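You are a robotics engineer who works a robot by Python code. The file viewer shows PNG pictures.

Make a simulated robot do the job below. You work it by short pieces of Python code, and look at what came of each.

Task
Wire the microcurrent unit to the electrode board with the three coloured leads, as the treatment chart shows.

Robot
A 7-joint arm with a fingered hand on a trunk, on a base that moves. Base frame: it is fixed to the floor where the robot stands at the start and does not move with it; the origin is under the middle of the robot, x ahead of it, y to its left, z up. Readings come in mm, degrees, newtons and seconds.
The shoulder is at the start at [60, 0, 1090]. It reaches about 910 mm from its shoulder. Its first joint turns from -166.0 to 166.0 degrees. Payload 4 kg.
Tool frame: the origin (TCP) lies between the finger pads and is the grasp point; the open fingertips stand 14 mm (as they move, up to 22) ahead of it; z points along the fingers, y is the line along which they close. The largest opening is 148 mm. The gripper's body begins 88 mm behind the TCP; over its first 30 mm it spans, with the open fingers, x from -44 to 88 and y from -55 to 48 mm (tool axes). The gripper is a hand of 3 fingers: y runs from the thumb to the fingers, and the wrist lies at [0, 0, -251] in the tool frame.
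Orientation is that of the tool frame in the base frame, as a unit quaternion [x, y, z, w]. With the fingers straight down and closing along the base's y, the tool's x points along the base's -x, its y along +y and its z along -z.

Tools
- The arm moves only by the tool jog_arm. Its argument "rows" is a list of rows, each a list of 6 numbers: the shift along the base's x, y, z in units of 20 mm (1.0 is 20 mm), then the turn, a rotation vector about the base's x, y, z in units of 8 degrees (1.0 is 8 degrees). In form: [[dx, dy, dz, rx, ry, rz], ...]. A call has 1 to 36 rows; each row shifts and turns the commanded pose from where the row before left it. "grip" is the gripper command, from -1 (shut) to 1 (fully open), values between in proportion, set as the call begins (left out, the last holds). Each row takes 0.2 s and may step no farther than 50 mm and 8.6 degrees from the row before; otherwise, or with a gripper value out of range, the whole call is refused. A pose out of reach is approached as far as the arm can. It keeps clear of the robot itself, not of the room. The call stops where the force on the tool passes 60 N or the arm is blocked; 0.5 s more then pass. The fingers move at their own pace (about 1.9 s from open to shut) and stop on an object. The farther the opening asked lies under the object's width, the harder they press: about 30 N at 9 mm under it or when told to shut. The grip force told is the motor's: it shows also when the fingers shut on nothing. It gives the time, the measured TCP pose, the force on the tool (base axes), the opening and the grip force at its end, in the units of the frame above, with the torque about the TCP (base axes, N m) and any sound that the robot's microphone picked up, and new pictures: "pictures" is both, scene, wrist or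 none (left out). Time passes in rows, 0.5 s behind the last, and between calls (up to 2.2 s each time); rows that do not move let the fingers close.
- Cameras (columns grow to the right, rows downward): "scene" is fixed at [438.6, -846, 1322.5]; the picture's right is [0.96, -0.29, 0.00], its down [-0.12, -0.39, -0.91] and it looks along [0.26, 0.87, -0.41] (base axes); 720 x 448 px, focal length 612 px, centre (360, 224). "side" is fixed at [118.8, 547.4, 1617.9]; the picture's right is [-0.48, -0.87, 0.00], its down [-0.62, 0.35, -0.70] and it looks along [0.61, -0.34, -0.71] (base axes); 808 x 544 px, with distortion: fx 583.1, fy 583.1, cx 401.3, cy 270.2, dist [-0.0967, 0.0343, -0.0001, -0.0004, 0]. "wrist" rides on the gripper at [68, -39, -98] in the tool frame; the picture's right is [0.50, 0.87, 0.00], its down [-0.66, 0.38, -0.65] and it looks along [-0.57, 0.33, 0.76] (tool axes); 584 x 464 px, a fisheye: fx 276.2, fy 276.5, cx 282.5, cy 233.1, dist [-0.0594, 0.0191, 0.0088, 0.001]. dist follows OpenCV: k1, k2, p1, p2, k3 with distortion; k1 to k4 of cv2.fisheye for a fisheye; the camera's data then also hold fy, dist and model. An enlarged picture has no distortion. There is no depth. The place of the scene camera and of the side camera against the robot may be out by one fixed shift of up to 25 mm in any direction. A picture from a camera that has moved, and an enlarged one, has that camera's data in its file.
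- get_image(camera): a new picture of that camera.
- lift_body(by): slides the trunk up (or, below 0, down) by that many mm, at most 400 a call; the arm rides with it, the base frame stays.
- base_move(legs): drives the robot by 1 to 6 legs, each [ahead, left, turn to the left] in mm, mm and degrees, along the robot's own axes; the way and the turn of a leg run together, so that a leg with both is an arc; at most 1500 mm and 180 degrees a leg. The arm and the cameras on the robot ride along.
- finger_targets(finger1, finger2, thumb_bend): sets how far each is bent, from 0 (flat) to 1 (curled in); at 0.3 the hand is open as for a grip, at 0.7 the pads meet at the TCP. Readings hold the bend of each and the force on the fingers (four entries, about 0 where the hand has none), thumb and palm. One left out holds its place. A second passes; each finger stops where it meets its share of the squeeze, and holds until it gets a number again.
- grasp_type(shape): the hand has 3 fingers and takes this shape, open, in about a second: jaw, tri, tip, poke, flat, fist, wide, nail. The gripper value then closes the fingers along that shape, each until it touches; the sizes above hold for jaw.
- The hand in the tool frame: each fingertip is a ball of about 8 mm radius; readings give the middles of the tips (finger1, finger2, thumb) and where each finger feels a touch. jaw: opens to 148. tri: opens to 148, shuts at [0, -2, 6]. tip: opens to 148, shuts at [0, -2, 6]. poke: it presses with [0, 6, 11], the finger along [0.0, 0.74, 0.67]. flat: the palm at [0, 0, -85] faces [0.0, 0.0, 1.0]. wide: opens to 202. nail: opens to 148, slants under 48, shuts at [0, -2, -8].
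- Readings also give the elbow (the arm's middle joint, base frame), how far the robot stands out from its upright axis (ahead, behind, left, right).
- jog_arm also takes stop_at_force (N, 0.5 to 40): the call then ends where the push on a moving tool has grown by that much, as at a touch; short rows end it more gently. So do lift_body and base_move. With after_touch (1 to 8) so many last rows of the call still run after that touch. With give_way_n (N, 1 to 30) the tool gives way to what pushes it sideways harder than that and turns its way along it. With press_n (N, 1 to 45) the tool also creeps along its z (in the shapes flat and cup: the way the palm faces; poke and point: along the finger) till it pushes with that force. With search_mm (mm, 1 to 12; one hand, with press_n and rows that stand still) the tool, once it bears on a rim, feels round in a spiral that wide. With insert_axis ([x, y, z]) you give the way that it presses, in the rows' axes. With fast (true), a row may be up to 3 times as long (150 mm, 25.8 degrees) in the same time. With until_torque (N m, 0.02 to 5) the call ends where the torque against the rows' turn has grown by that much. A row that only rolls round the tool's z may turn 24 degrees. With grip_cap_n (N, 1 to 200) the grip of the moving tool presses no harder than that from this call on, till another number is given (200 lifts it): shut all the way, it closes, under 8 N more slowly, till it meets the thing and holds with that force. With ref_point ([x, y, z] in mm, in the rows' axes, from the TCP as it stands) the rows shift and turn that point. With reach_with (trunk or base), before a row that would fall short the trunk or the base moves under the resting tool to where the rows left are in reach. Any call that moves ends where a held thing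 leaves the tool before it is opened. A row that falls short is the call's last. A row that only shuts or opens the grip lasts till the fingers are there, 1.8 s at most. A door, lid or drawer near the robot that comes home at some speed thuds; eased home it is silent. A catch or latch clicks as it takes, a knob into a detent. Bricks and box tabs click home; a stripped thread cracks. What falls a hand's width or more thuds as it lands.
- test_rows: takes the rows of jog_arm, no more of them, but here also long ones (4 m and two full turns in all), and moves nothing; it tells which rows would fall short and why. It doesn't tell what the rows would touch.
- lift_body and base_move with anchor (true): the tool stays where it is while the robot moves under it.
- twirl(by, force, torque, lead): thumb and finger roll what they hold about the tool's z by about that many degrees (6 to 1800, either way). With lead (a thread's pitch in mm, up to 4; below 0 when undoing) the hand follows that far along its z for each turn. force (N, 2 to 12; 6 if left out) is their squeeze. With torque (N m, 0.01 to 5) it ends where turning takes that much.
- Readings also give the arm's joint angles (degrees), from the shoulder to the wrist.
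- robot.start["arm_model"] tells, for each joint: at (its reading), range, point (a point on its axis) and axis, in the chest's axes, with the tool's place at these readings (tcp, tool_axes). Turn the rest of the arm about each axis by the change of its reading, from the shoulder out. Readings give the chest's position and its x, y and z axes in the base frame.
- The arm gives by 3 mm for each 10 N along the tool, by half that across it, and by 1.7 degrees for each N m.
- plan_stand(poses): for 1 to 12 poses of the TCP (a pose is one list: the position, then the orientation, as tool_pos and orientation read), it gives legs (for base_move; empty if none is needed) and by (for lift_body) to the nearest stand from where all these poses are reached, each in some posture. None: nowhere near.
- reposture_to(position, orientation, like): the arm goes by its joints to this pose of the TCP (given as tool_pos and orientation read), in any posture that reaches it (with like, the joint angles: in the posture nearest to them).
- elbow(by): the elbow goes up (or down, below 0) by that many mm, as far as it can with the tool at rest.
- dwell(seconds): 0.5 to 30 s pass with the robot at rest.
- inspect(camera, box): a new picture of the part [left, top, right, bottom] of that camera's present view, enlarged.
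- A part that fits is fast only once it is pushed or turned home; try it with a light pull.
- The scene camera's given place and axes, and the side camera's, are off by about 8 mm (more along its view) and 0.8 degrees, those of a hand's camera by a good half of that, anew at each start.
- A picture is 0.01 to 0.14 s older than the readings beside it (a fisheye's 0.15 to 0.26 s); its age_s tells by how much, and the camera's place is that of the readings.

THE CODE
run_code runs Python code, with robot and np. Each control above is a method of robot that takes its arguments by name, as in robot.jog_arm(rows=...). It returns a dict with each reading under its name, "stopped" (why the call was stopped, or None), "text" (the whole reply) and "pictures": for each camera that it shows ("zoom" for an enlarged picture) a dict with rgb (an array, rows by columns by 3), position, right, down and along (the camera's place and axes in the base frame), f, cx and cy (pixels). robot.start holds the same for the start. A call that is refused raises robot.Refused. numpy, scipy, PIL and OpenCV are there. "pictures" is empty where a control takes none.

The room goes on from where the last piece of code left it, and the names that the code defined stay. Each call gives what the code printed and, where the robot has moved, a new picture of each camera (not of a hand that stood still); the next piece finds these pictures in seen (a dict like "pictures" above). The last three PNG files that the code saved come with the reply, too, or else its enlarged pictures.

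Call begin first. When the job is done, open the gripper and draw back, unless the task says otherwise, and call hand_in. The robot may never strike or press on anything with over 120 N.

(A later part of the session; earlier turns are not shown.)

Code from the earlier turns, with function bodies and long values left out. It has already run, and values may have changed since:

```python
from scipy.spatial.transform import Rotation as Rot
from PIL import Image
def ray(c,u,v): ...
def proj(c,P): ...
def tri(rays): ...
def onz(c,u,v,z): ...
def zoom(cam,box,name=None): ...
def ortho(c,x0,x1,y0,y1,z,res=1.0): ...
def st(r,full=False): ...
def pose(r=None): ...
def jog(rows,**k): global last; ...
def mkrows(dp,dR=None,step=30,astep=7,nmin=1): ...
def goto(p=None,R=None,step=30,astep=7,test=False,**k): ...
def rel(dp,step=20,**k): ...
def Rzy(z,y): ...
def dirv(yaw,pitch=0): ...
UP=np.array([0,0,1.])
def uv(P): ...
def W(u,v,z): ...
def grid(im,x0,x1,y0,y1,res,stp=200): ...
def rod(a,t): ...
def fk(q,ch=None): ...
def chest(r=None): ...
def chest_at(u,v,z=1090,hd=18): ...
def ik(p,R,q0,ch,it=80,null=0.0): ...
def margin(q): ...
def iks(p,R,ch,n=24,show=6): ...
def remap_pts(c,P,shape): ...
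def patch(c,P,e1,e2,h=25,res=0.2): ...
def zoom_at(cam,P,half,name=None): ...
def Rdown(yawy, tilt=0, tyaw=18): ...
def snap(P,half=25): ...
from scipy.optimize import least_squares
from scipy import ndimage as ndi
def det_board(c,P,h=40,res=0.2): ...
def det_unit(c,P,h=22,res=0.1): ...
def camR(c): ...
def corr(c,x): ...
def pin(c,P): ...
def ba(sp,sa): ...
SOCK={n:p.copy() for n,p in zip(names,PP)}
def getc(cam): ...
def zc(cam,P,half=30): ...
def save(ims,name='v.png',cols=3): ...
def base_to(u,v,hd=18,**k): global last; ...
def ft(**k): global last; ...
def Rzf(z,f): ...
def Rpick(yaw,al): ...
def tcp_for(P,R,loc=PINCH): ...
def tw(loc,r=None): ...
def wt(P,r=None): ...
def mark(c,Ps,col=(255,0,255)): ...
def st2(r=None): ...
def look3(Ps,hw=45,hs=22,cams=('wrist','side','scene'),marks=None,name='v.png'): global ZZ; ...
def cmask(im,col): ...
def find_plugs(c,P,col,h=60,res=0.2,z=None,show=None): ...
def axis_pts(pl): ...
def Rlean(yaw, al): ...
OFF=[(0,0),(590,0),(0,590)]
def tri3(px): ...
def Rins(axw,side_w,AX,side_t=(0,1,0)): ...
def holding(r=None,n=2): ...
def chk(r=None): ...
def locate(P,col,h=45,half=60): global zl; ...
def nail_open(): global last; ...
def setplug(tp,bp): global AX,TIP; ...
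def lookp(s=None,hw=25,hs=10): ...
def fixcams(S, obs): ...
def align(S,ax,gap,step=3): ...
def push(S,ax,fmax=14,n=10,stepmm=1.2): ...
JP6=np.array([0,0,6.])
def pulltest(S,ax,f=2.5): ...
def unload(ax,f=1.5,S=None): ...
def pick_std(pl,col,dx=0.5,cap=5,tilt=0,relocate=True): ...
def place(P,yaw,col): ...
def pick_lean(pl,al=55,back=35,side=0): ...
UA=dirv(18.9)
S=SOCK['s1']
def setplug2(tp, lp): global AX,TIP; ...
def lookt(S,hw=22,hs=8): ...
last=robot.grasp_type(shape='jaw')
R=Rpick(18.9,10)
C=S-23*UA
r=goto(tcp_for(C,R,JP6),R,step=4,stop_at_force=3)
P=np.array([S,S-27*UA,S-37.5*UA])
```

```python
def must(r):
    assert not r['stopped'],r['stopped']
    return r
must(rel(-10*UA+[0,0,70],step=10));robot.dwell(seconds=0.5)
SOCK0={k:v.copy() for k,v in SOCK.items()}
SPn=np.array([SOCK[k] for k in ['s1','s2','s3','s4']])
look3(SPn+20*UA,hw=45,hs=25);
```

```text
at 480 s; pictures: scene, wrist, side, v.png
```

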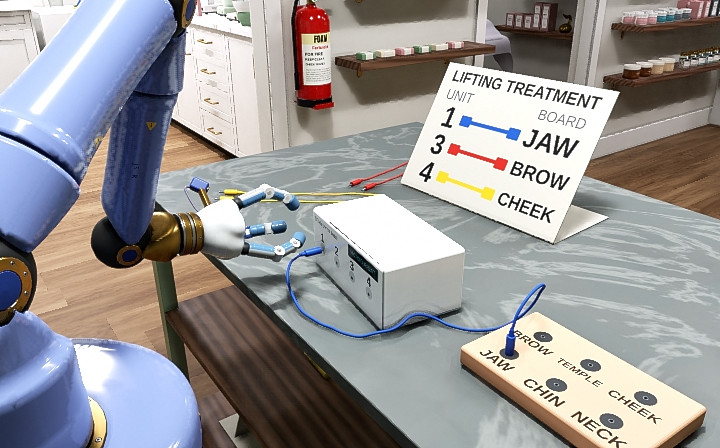

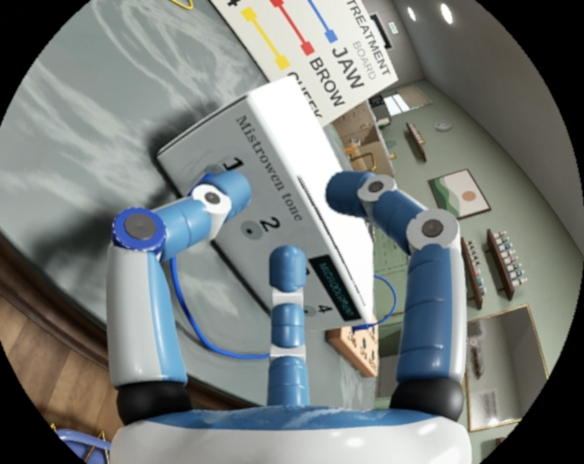

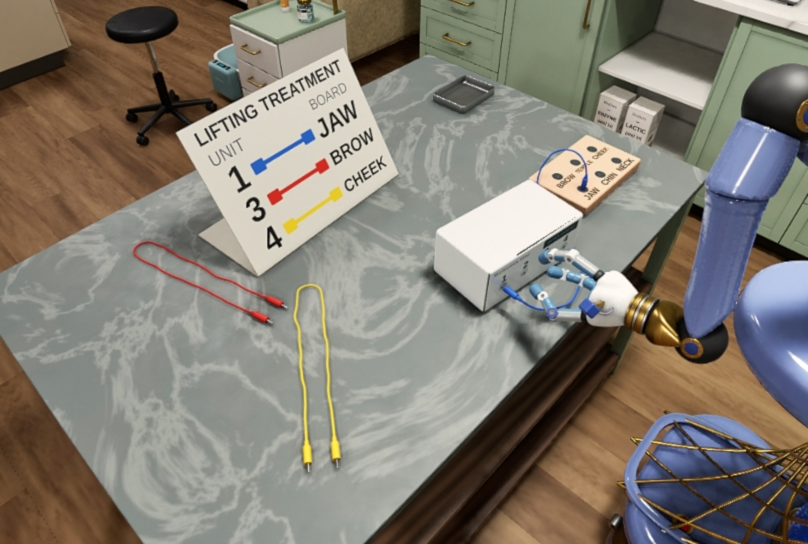

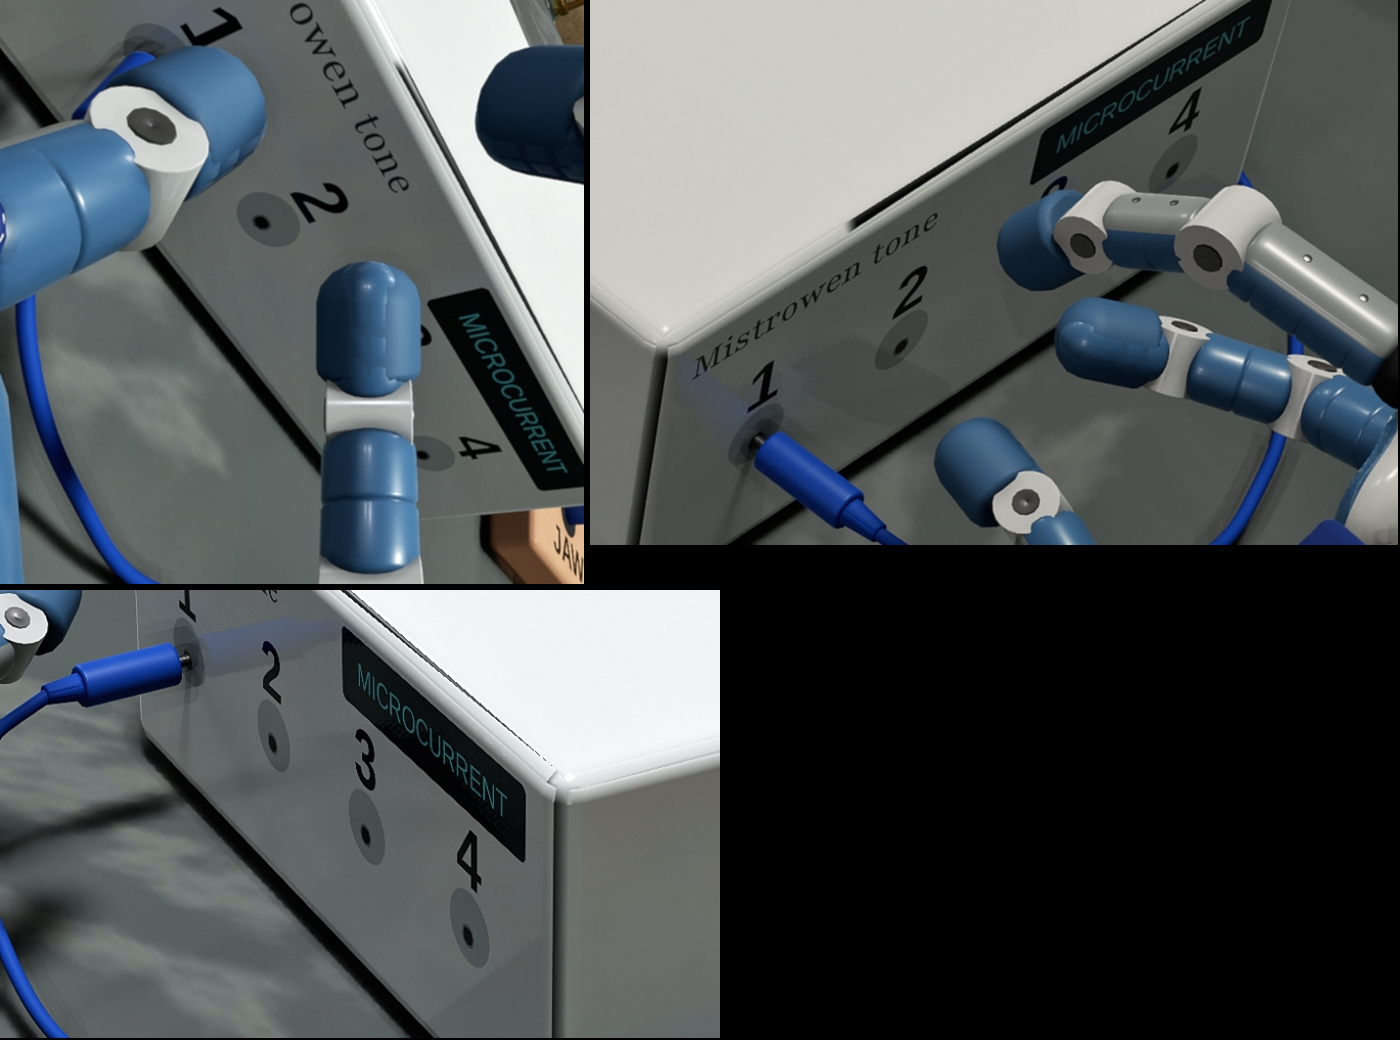

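```python
UC0=np.mean([SOCK0[k] for k in ['s1','s2','s3','s4']],0)+67*dirv(18.9)
def fit_unit(obs):
    # obs: list of (camera index, socket name, pixel)
    global UA
    def mv(x,P): return Rot.from_euler('z',x[2],degrees=True).apply(P-UC0)+UC0+[x[0],x[1],0]
    f=lambda x:np.concatenate([pin(ZZ[i],mv(x,SOCK0[n]))-(np.array(p)-OFF[i]) for i,n,p in obs])
    s=least_squares(f,[0,0,0]);print('unit centre shift uv',uv([s.x[0],s.x[1],0])[:2],'turn %.1f'%s.x[2],'res',s.fun.round(1))
    for n in ['s1','s2','s3','s4']: SOCK[n]=mv(s.x,SOCK0[n])
    UA=dirv(18.9+s.x[2]);print([uv(SOCK[n]).round(1) for n in ['s1','s4']]);return s.x
fit_unit([(1,'s1',(756,438)),(1,'s2',(901,346)),(1,'s4',(1173,170)),(2,'s1',(188,661)),(2,'s2',(272,743)),(2,'s3',(365,834)),(2,'s4',(468,935))])
print(pin(ZZ[0],SOCK['s2']))
```

```text
unit centre shift uv [18.7   4.58] turn -9.2 res [ 0.4  0.1  0.  -1.6 -1.  -0.8 -0.7 -1.8  0.1  0.1  0.1  0.8 -1.1  0.8]
[array([ 645.6, -143.2,  848. ]), array([ 621.8, -306.7,  848. ])]
[258.27 218.01]
at 480 s; pictures: none, as the robot has not moved
```

```python
S=SOCK['s1'];uy=np.degrees(np.arctan2(UA[1],UA[0]))
R=Rpick(uy,10);C=S-23*UA
must(goto(tcp_for(C-8*UA+[0,0,55],R,JP6),R,step=10,astep=4))
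must(goto(tcp_for(C-2*UA+[0,0,20],R,JP6),R,step=8))
r=goto(tcp_for(C,R,JP6),R,step=4,stop_at_force=3);st2();robot.dwell(seconds=0.5)
P=np.array([S,S-27*UA,S-37.5*UA]);look3(P,hw=35,hs=14,marks=np.vstack([P,tw(JP6)]));
```

```text
t 484.5 pos [628.7  60.4 851.4] F [0.4 0.  1.3] M [ 0.03  0.02 -0.01] w 41.3 gf 0.0 stopped None
  bend [0.59, 0.59, 0.59] ff [0.1, 0.0, 0.0, 0.0, 0.1, 0.0] tips [[24.0, 14.1, 5.5], [-24.5, 14.1, 5.7], [0.2, -28.9, 5.2]] touch None
at 485 s; pictures: scene, wrist, side, v.png
```

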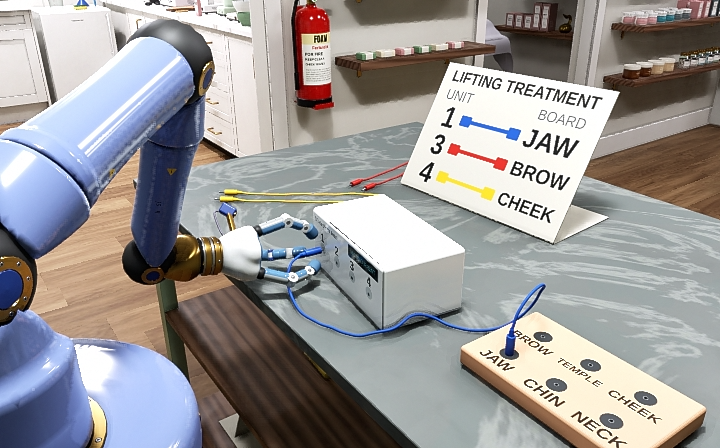

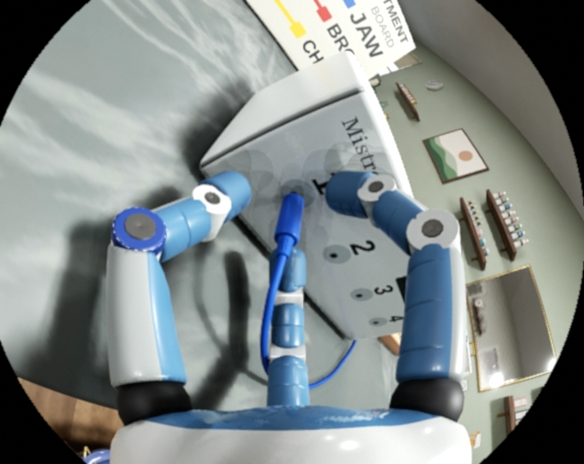

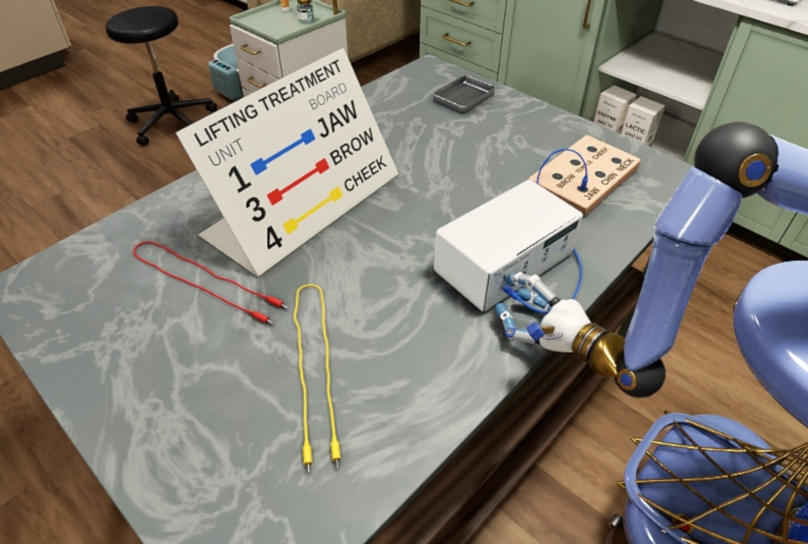

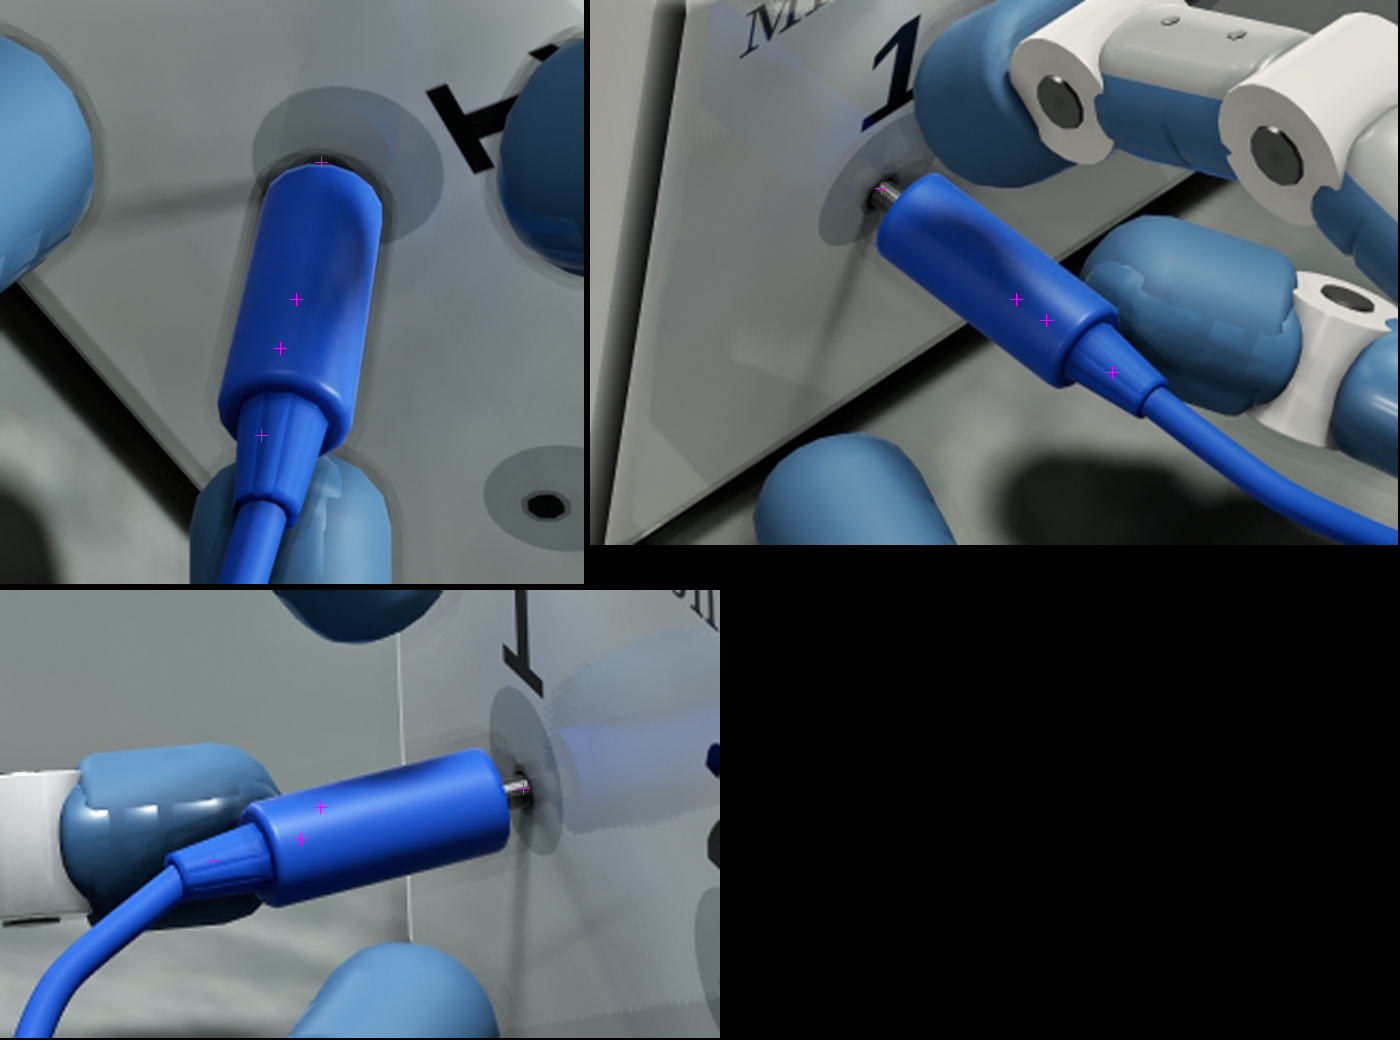

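```python
d=C-tw(JP6);print(d);rel(d,step=2)
r=jog([[0]*6]*6,grip=-1,grip_cap_n=20);st2()
TIP=wt(S+9*UA);AX=np.array([0,0,1.])
push(S,UA,fmax=13.5,n=16,stepmm=1.0)
look3(P,hw=35,hs=14,marks=P);
```

```text
[ 1.04 -2.03 -2.32]
t 491.3 pos [631.2  58.1 848.9] F [ 0.7  0.1 -0.3] M [0.01 0.01 0.01] w 6.4 gf 13.6 stopped None
  bend [0.69, 0.68, 0.68] ff [13.5, 13.8, 0.0, 0.0, 13.7, 0.0] tips [[10.6, 5.1, 6.9], [-10.2, 6.0, 6.0], [0.3, -10.6, 6.3]] touch [[5.0, 2.9, 7.6], [-6.1, 4.5, 6.6], [-0.7, -5.8, 5.6]]
depth 9.1 Fax -0.5 F [ 0.53 -0.08  0.79] ff [13.9, 13.8, 0.1, 0.0, 13.6, 0.0] t1 [5.3, 3.9, 6.5] None []
depth 9.2 Fax 1.6 F [-1.61  0.02  0.12] ff [13.6, 14.1, 0.0, 0.0, 14.5, 0.1] t1 [4.9, 3.0, 6.0] None []
depth 8.5 Fax 5.0 F [-5.03 -0.4  -0.32] ff [19.1, 20.2, 0.0, 0.0, 20.4, 0.0] t1 [4.8, 2.8, 5.5] None []
depth 8.7 Fax 6.8 F [-6.69 -1.02  0.03] ff [18.9, 20.6, 0.1, 0.0, 20.7, 0.1] t1 [4.8, 2.9, 6.5] None []
depth 8.8 Fax 8.6 F [-8.56 -0.82 -0.39] ff [19.6, 20.4, 0.0, 0.0, 21.2, 0.0] t1 [4.9, 3.0, 6.6] None []
depth 10.3 Fax 10.0 F [-9.82 -1.71  0.14] ff [20.0, 20.9, 0.0, 0.0, 20.7, 0.0] t1 [4.4, 3.8, 6.0] None []
depth 10.7 Fax 10.9 F [-10.7   -1.98   0.02] ff [20.3, 20.9, 0.0, 0.0, 20.9, 0.1] t1 [5.6, 3.4, 6.1] None []
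depth 12.9 Fax 8.9 F [-8.79 -1.63  0.94] ff [20.6, 20.7, 0.0, 0.0, 21.1, 0.0] t1 [5.4, 3.0, 5.3] None []
depth 13.5 Fax 9.4 F [-9.21 -1.92  0.42] ff [20.7, 21.1, 0.0, 0.0, 20.6, 0.1] t1 [4.9, 2.9, 6.1] None ['heard: snap']
at 499 s; pictures: scene, wrist, side, v.png
```

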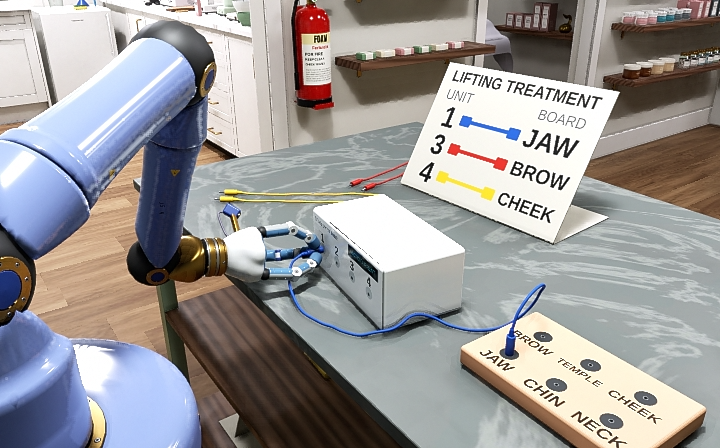

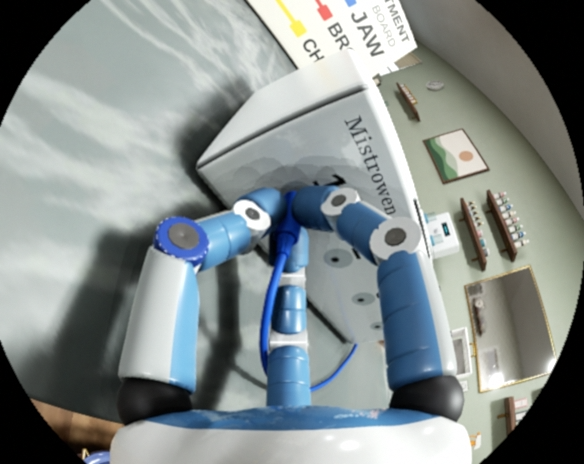

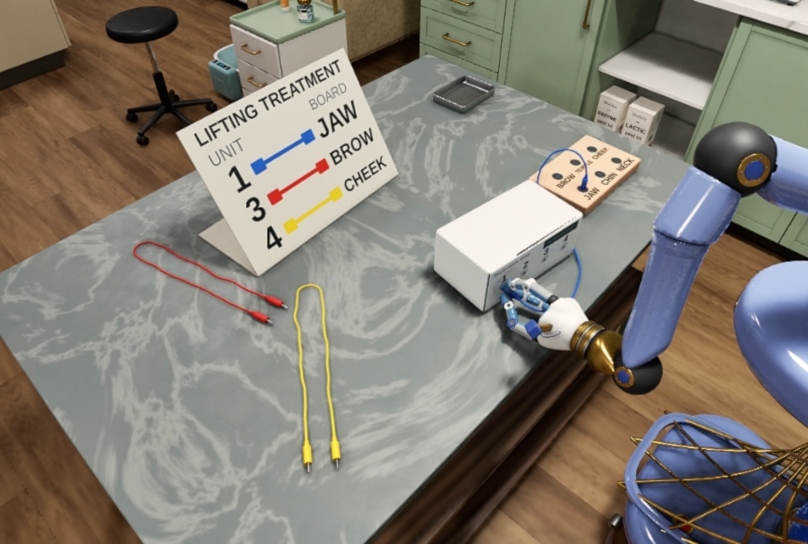

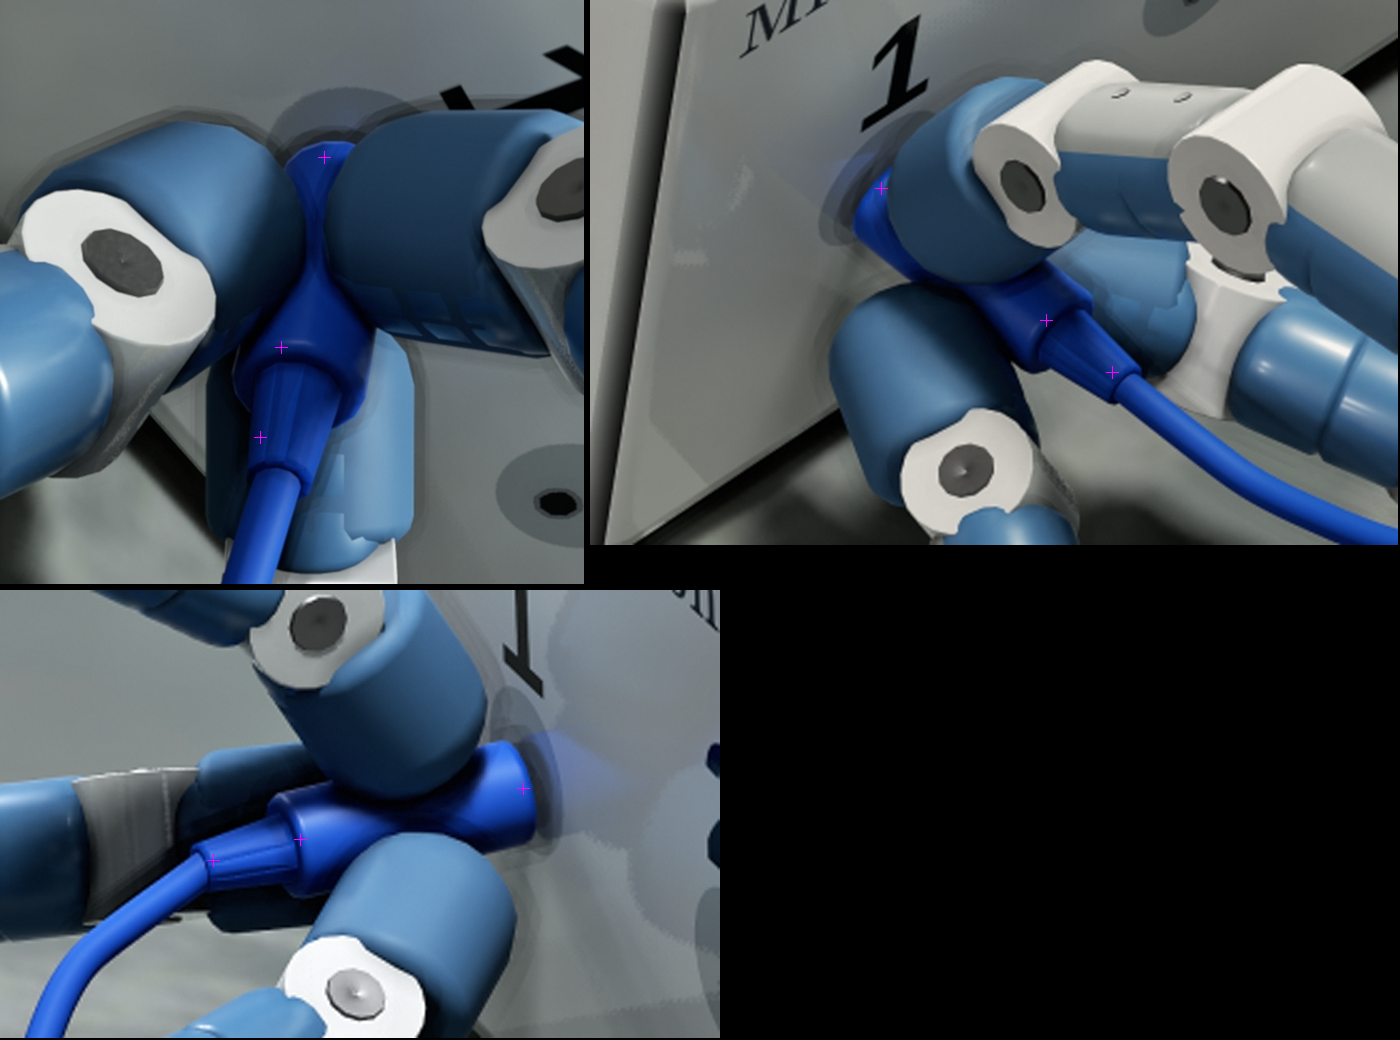

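```python
push(S,UA,fmax=12,n=5,stepmm=0.9)
unload(UA)
r=jog([[0]*6]*3,grip=-0.45);st2()
must(rel(-6*UA+[0,0,30],step=6));must(rel(-10*UA+[0,0,50],step=12));robot.dwell(seconds=1)
look3(P,hw=35,hs=14,marks=P);
```

```text
depth 14.7 Fax 8.2 F [-7.8  -2.77  2.19] ff [21.8, 21.3, 0.0, 0.1, 20.3, 0.0] t1 [4.8, 3.1, 5.2] None []
depth 14.8 Fax 8.6 F [-8.32 -2.29  3.04] ff [22.4, 20.8, 0.1, 0.1, 20.4, 0.1] t1 [4.7, 3.8, 5.7] None []
depth 15.1 Fax 11.4 F [-11.12  -2.81   1.59] ff [21.6, 21.4, 0.0, 0.1, 20.7, 0.1] t1 [5.9, 3.6, 5.8] None []
depth 15.1 Fax 11.7 F [-11.34  -3.37   2.88] ff [22.5, 21.4, 0.0, 0.0, 20.5, 0.1] t1 [5.8, 3.0, 6.5] None []
depth 15.6 Fax 13.4 F [-13.05  -3.01   1.75] ff [22.0, 21.7, 0.0, 0.0, 21.3, 0.0] t1 [4.9, 3.3, 5.3] None []
unloaded to 1.3
t 509.8 pos [637.   58.9 848. ] F [-0.4  0.7 -0.2] M [-0.03  0.01  0.  ] w 41.1 gf 0.1 stopped None
  bend [0.59, 0.59, 0.58] ff [0.0, 0.0, 0.0, 0.1, 0.1, 0.1] tips [[24.7, 14.0, 5.8], [-24.6, 13.8, 6.1], [-0.4, -29.4, 6.6]] touch None
at 514 s; pictures: scene, wrist, side, v.png
```

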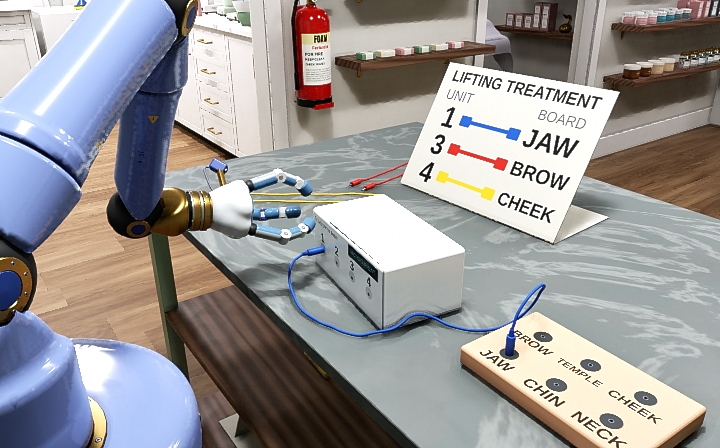

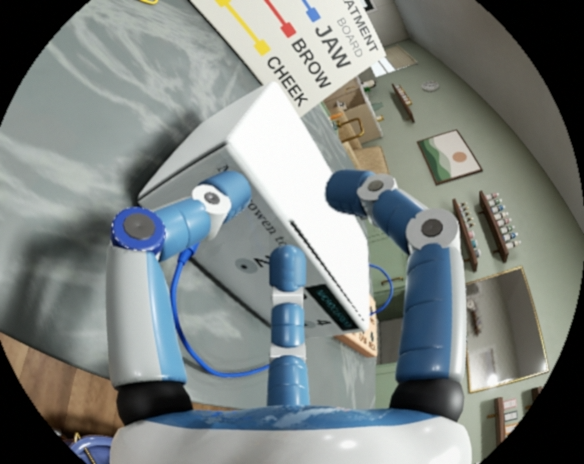

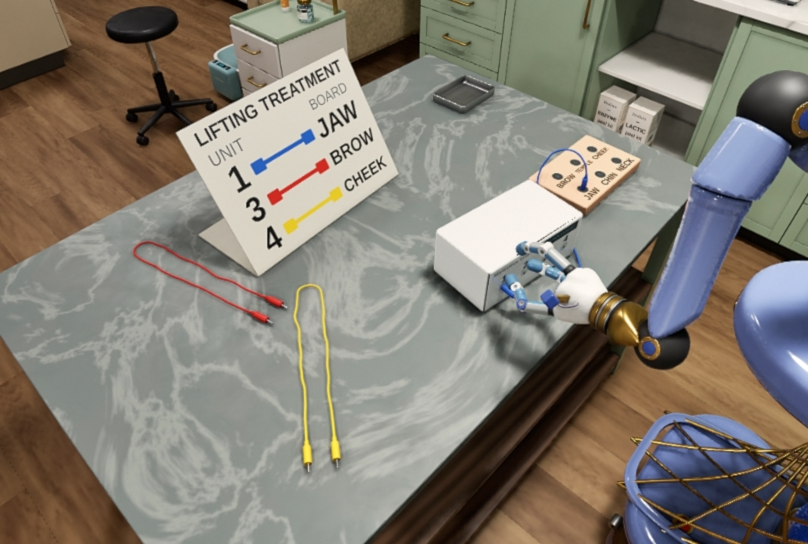

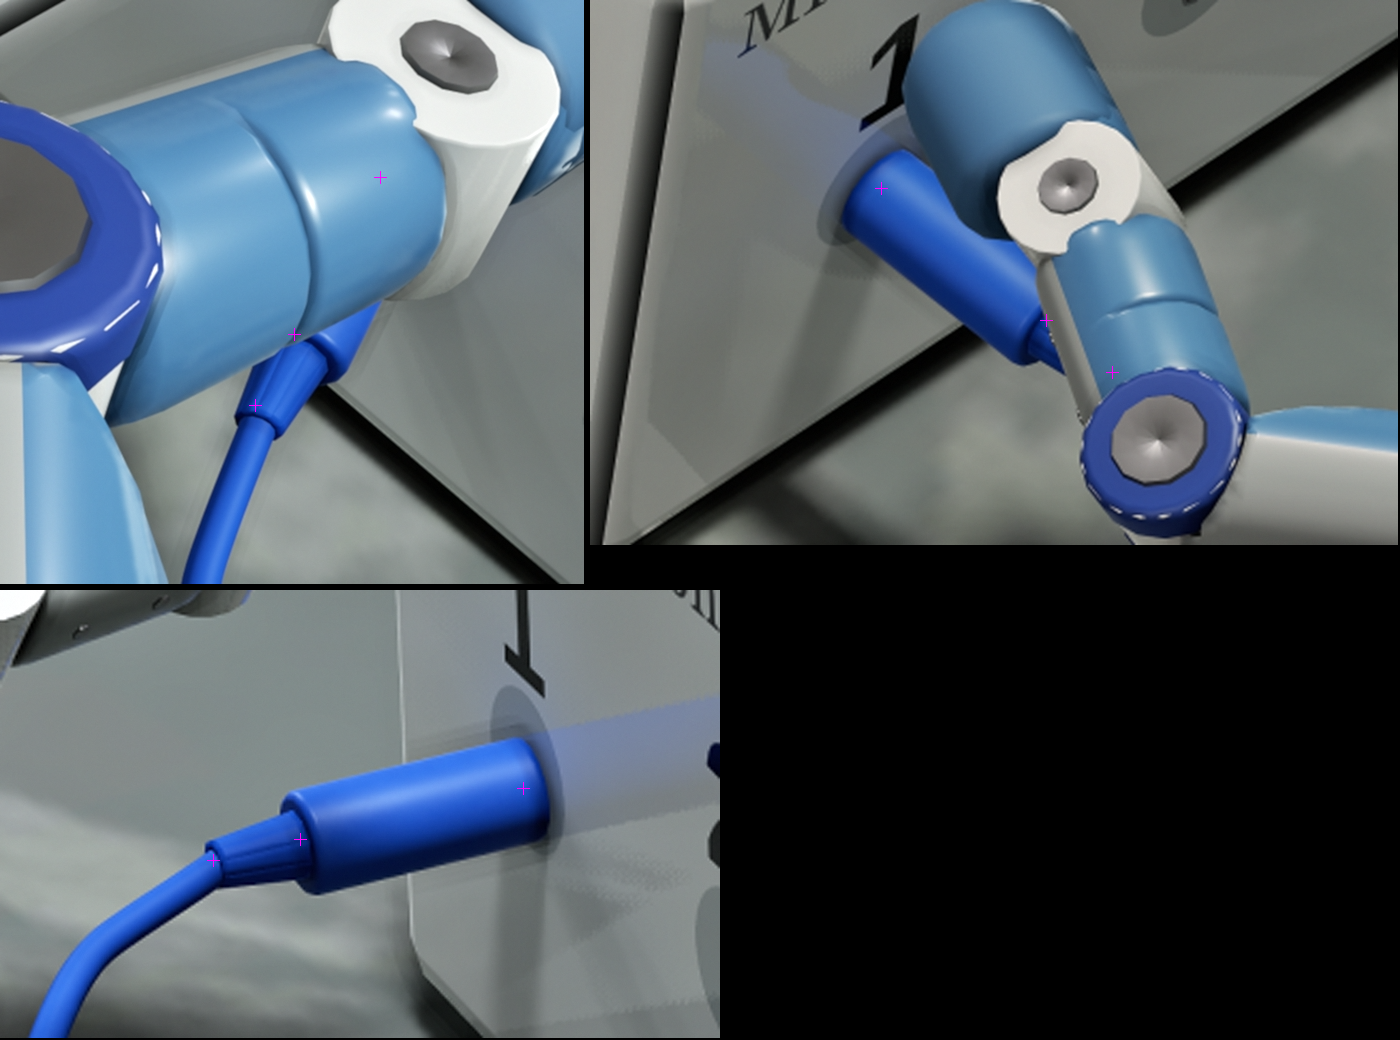

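```python
must(rel([0,0,100],step=25))
r=jog([[0]*6]*2,grip=-1,grip_cap_n=10)
must(goto(W(600,-180,1060),Rpick(10,80),step=20));print(last['joint angles'])
base_to(225,-250)
UCn=np.mean([SOCK[k] for k in ['s1','s2','s3','s4']],0)+67*UA;UL=np.cross(UP,UA)
Pb=UCn+67*UA+92*UL;Pb[2]=868;print(uv(Pb))
R=Rzf(dirv(uy+180,62),UA)
goto(Pb+35*UA+[0,0,100],R,test=True)
must(goto(Pb+35*UA+[0,0,110],R,step=20,astep=5));print(last['joint angles'])
goto(Pb+35*UA,R,test=True)
r=goto(Pb+35*UA,R,step=10,stop_at_force=4);st(r,True)
```

```text
[4.0, 33.6, 54.2, 85.7, 142.9, -70.6, -55.9]
base [ 221.23 -248.84 1092.1 ] [290.8, -168.2, 18.7] None
[ 779.58 -153.23  868.  ]
every row is in reach
fingertips at the last pose, as now bent (base frame): [[826.0, 101.0, 959.0], [818.0, 94.0, 963.0], [816.0, 105.0, 964.0]]
[0.1, 70.6, 31.1, 23.2, 161.2, -115.0, -96.9]
every row is in reach
fingertips at the last pose, as now bent (base frame): [[825.0, 102.0, 860.0], [818.0, 95.0, 863.0], [816.0, 106.0, 865.0]]
t 529.2 pos [821.1 100.4 867.8] F [ 0.8 -0.6  0.7] M [-0.01  0.    0.  ] w 0.0 gf 9.9 stopped None
  bend [0.7, 0.7, 0.7] ff [0.0, 0.0, 0.0, 0.1, 0.0, 0.0] tips [[5.7, 4.5, 6.7], [-5.4, 4.7, 6.6], [-0.5, -5.6, 5.9]] q [5.1, 78.5, 43.0, 33.2, 149.1, -102.3, -93.5]
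at 529 s; pictures: scene, wrist, side
```

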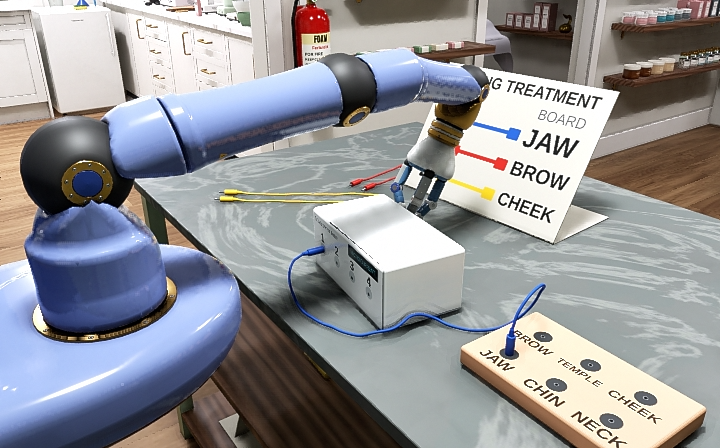

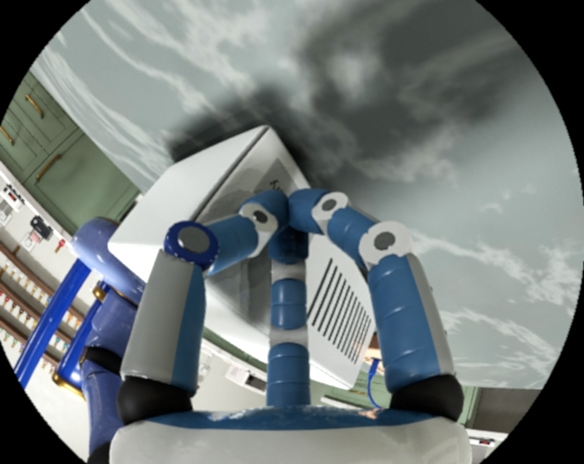

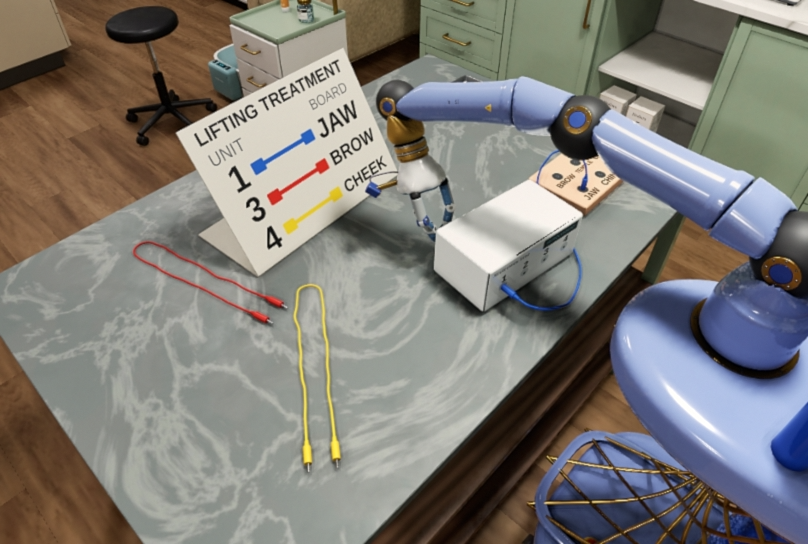

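```python
must(rel(25*UA+45*UL,step=10));robot.dwell(seconds=0.5)
z=zc('wrist',np.array([Pb,Pb-60*UL,Pb-[0,0,50],Pb+[0,0,30]]),30)
Image.fromarray(mark(z,Pb)).save('v.png')
```

```text
at 531 s; pictures: scene, wrist, side, v.png
```

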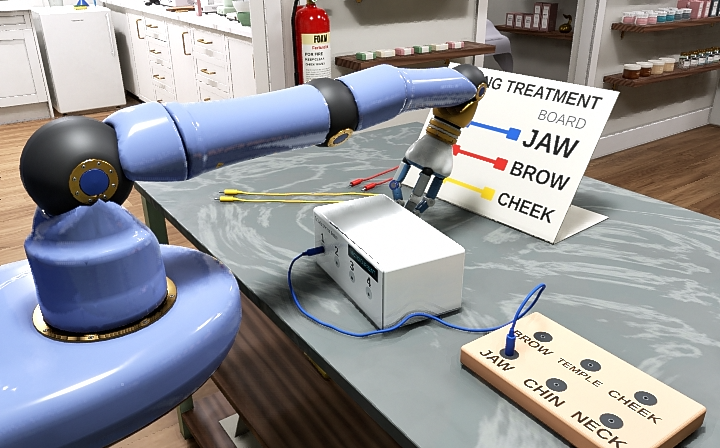

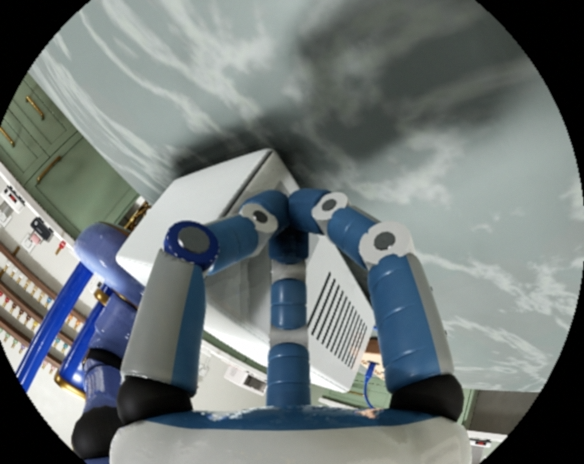

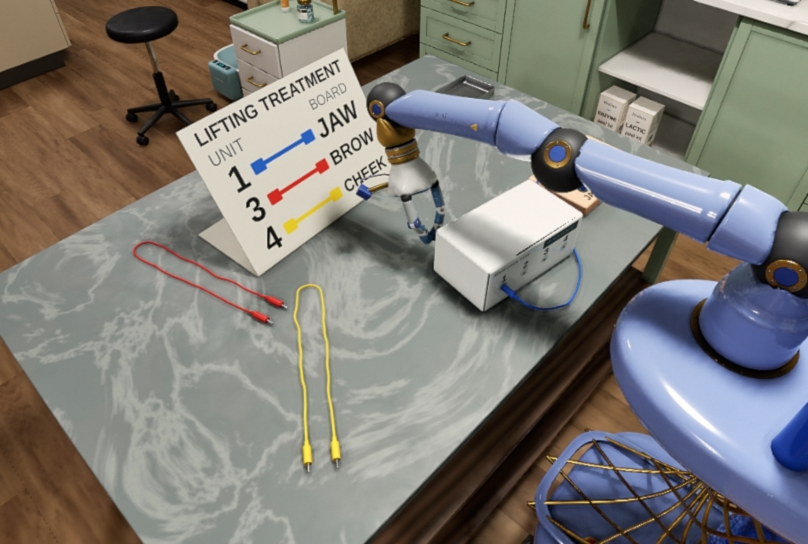

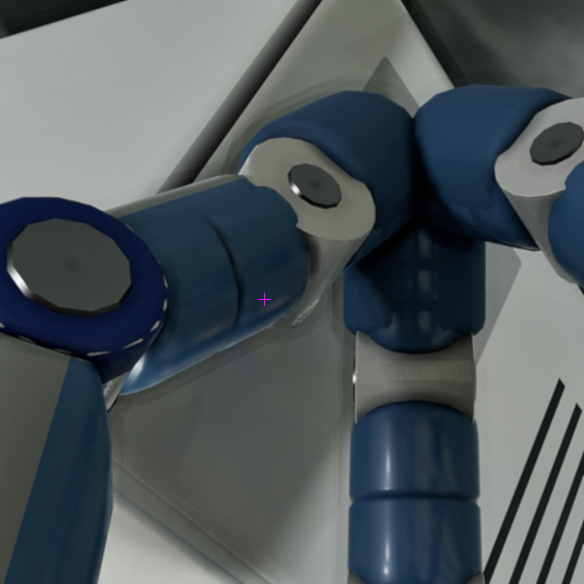

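```python
def meas_unit(names=('s2','s3','s4'),cams=('scene','side')):
    global ZZ
    c0=np.mean([SOCK[k] for k in ['s1','s2','s3','s4']],0)
    ZZ=[None]*3;obs=[]
    for cam in cams:
        i=1 if cam=='side' else 2;ZZ[i]=zc(cam,np.array([SOCK[k] for k in ['s1','s4']]),25)
        for n in names:
            im=patch(ZZ[i],SOCK[n],np.cross(UP,UA),UP,24,0.15).astype(float).mean(2);bg=np.median(im[im>0])
            m=ndi.binary_fill_holes((im<bg*0.45)&(im>0));lab,k=ndi.label(m);best=None
            for j in range(1,k+1):
                yy,xx=np.nonzero(lab==j);A=len(xx)*0.0225
                if not 6<A<40: continue
                ev=np.linalg.eigvalsh(np.cov(xx,yy))
                if ev[1]/ev[0]<2.6 and A>0.85*4*np.pi*np.sqrt(ev[0]*ev[1])*0.0225:
                    d=(np.array([xx.mean(),yy.mean()])-160)*0.15
                    if best is None or np.hypot(*d)<np.hypot(*best): best=d
            if best is not None: obs.append((i,n,pin(ZZ[i],SOCK[n]+best[0]*np.cross(UP,UA)+best[1]*UP)+OFF[i]))
    print([(o[0],o[1]) for o in obs]);return fit_unit(obs)
must(goto(Pb+30*UA-12*UL+[0,0,4],R,step=10))
r=rel(-25*UA,step=1.5,stop_at_force=4);st(r)
for k in range(4):
    r=rel(-9*dirv(22),step=1.0,stop_at_force=25);st(r)
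    x=meas_unit()
    if x[2]>-1.5 or r['stopped']: break
```

```text
t 535.5 pos [811.6  90.1 874.1] F [ 2.1  0.1 -0.5] M [0.01 0.   0.03] w 0.0 gf 10.0 stopped stopped in row 11: the force on the tool changed by as much as was asked; the commanded pose now lies on the row's line, as far along as the tool got
t 537.6 pos [804.8  85.  874.1] F [13.2  6.4  1.1] M [-0.01  0.04  0.06] w 0.0 gf 10.0 stopped None
[(2, 's2'), (2, 's3'), (2, 's4'), (1, 's2'), (1, 's3'), (1, 's4')]
unit centre shift uv [16.19  5.  ] turn -8.0 res [-0.6 -0.2 -0.6 -0.4 -0.8 -0.3  0.4 -1.2 -0.1 -1.  -0.3 -0.7]
[array([ 641.2, -143.9,  848. ]), array([ 620.8, -307.9,  848. ])]
t 539.8 pos [797.8  82.4 874.4] F [14.3  6.9  2.9] M [-0.08  0.08  0.1 ] w 0.0 gf 10.1 stopped None
[(2, 's2'), (2, 's3'), (2, 's4'), (1, 's2'), (1, 's3'), (1, 's4')]
unit centre shift uv [10.5   5.18] turn -5.7 res [-0.6 -0.4 -0.5 -0.5 -0.6 -0.4  0.4 -1.1 -0.1 -0.9 -0.1 -0.6]
[array([ 631.9, -146.1,  848. ]), array([ 618.2, -310.8,  848. ])]
t 541.9 pos [790.8  81.1 874.6] F [13.1  7.4  0.7] M [-0.07  0.1   0.14] w 0.0 gf 10.2 stopped None
[(2, 's2'), (2, 's3'), (2, 's4'), (1, 's2'), (1, 's3'), (1, 's4')]
unit centre shift uv [4.7  5.19] turn -3.5 res [-0.6 -0.1 -0.6 -0.4 -0.8 -0.6  0.4 -1.3 -0.1 -1.  -0.1 -0.7]
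[array([ 622.7, -148.5,  848. ]), array([ 615.4, -313.6,  848. ])]
t 544.1 pos [781.3  76.3 874.3] F [10.   7.7  0.3] M [-0.03  0.07  0.15] w 0.0 gf 10.2 stopped None
[(2, 's2'), (2, 's3'), (2, 's4'), (1, 's2'), (1, 's3'), (1, 's4')]
unit centre shift uv [-1.89  4.65] turn -1.2 res [-0.5 -0.  -0.5 -0.2 -0.8 -0.3  0.3 -1.1 -0.2 -0.9 -0.2 -0.6]
[array([ 612.8, -151.6,  848. ]), array([ 612. , -316.9,  848. ])]
at 544 s; pictures: scene, wrist, side, 677_zoom.png, 679_zoom.png, 680_zoom.png
```

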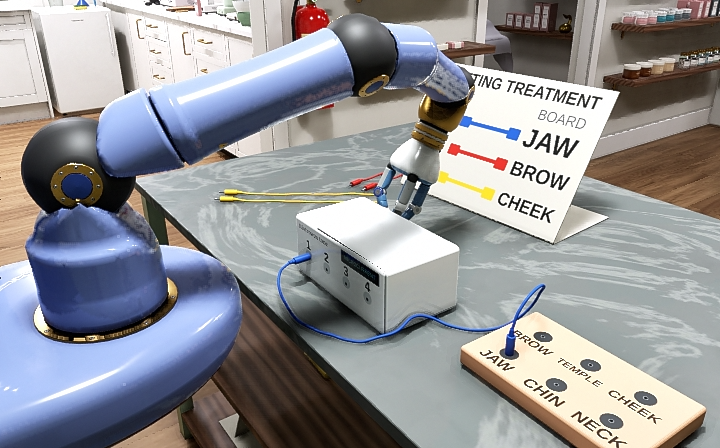

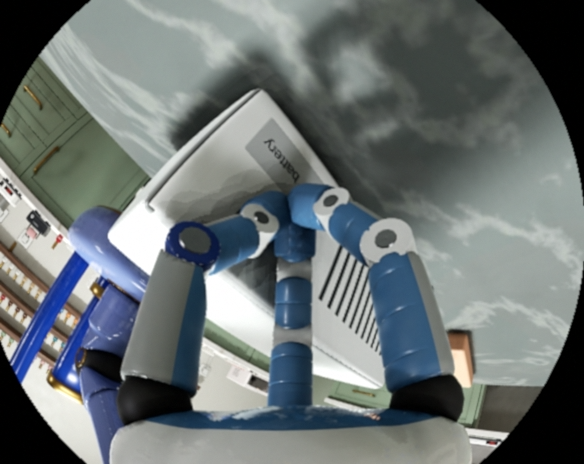

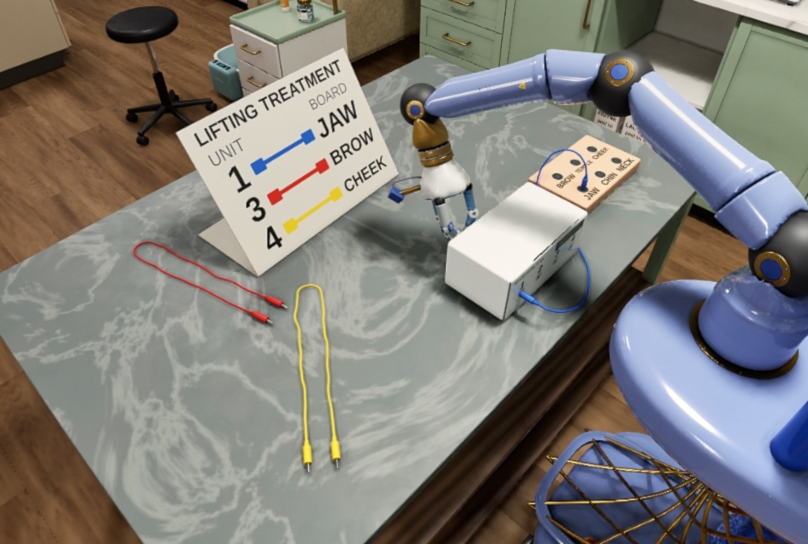

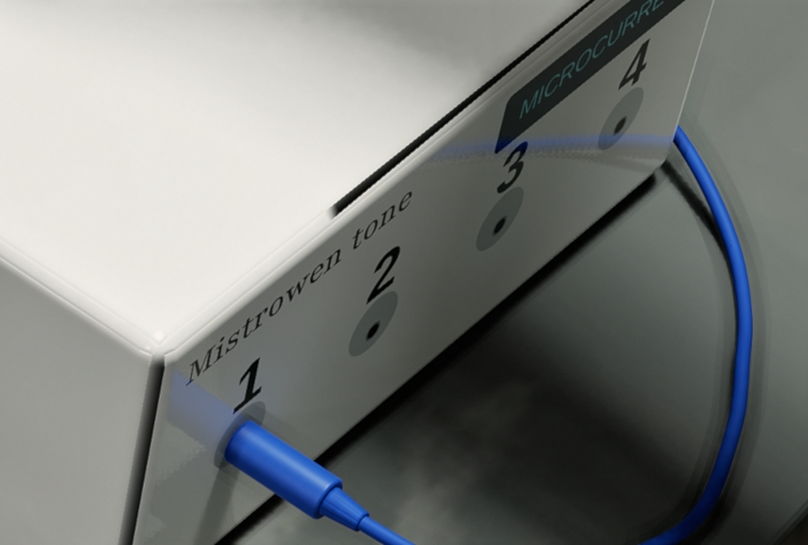

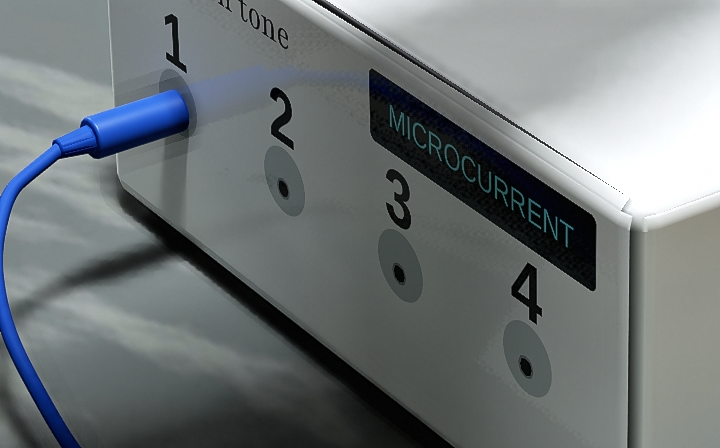

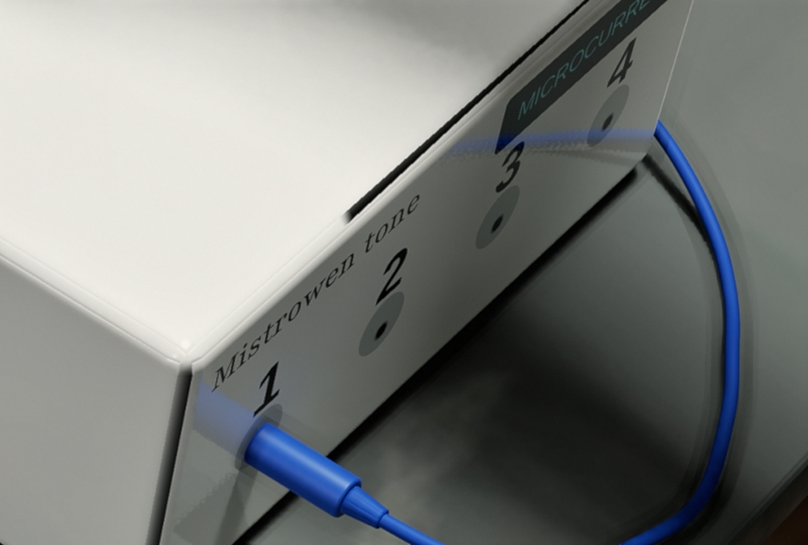

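```python
print(pose())
```

```text
(array([781.3,  76.3, 874.3]), Rotation.from_matrix(array([[ 0.67,  0.58, -0.47],
                            [ 0.62, -0.78, -0.08],
                            [-0.41, -0.24, -0.88]])))
at 544 s; pictures: none, as the robot has not moved
```

```python
r=rel(dirv(18)*30,step=5);st(r)
r=rel([0,0,120],step=15);st(r)
print(uv(pose()[0]),r['joint angles'])
meas_unit()
```

```text
t 545.9 pos [806.6  82.3 874.6] F [-0.3  0.   0.5] M [ 0.02 -0.02 -0.04] w 0.0 gf 10.1 stopped None
t 548.7 pos [804.2  81.6 993. ] F [-0.3  0.3  0.4] M [ 0.    0.   -0.01] w 0.0 gf 9.5 stopped None
[ 790.06 -170.91  993.  ] [11.9, 65.6, 52.6, 43.1, 148.0, -109.9, -87.9]
[(2, 's2'), (2, 's3'), (2, 's4'), (1, 's2'), (1, 's3'), (1, 's4')]
unit centre shift uv [-1.89  4.7 ] turn -1.2 res [-0.5 -0.2 -0.4 -0.5 -0.7 -0.5  0.4 -1.1 -0.  -1.  -0.  -0.6]
[array([ 612.8, -151.6,  848. ]), array([ 612. , -316.8,  848. ])]
at 549 s; pictures: scene, wrist, side, 684_zoom.png, 685_zoom.png
```

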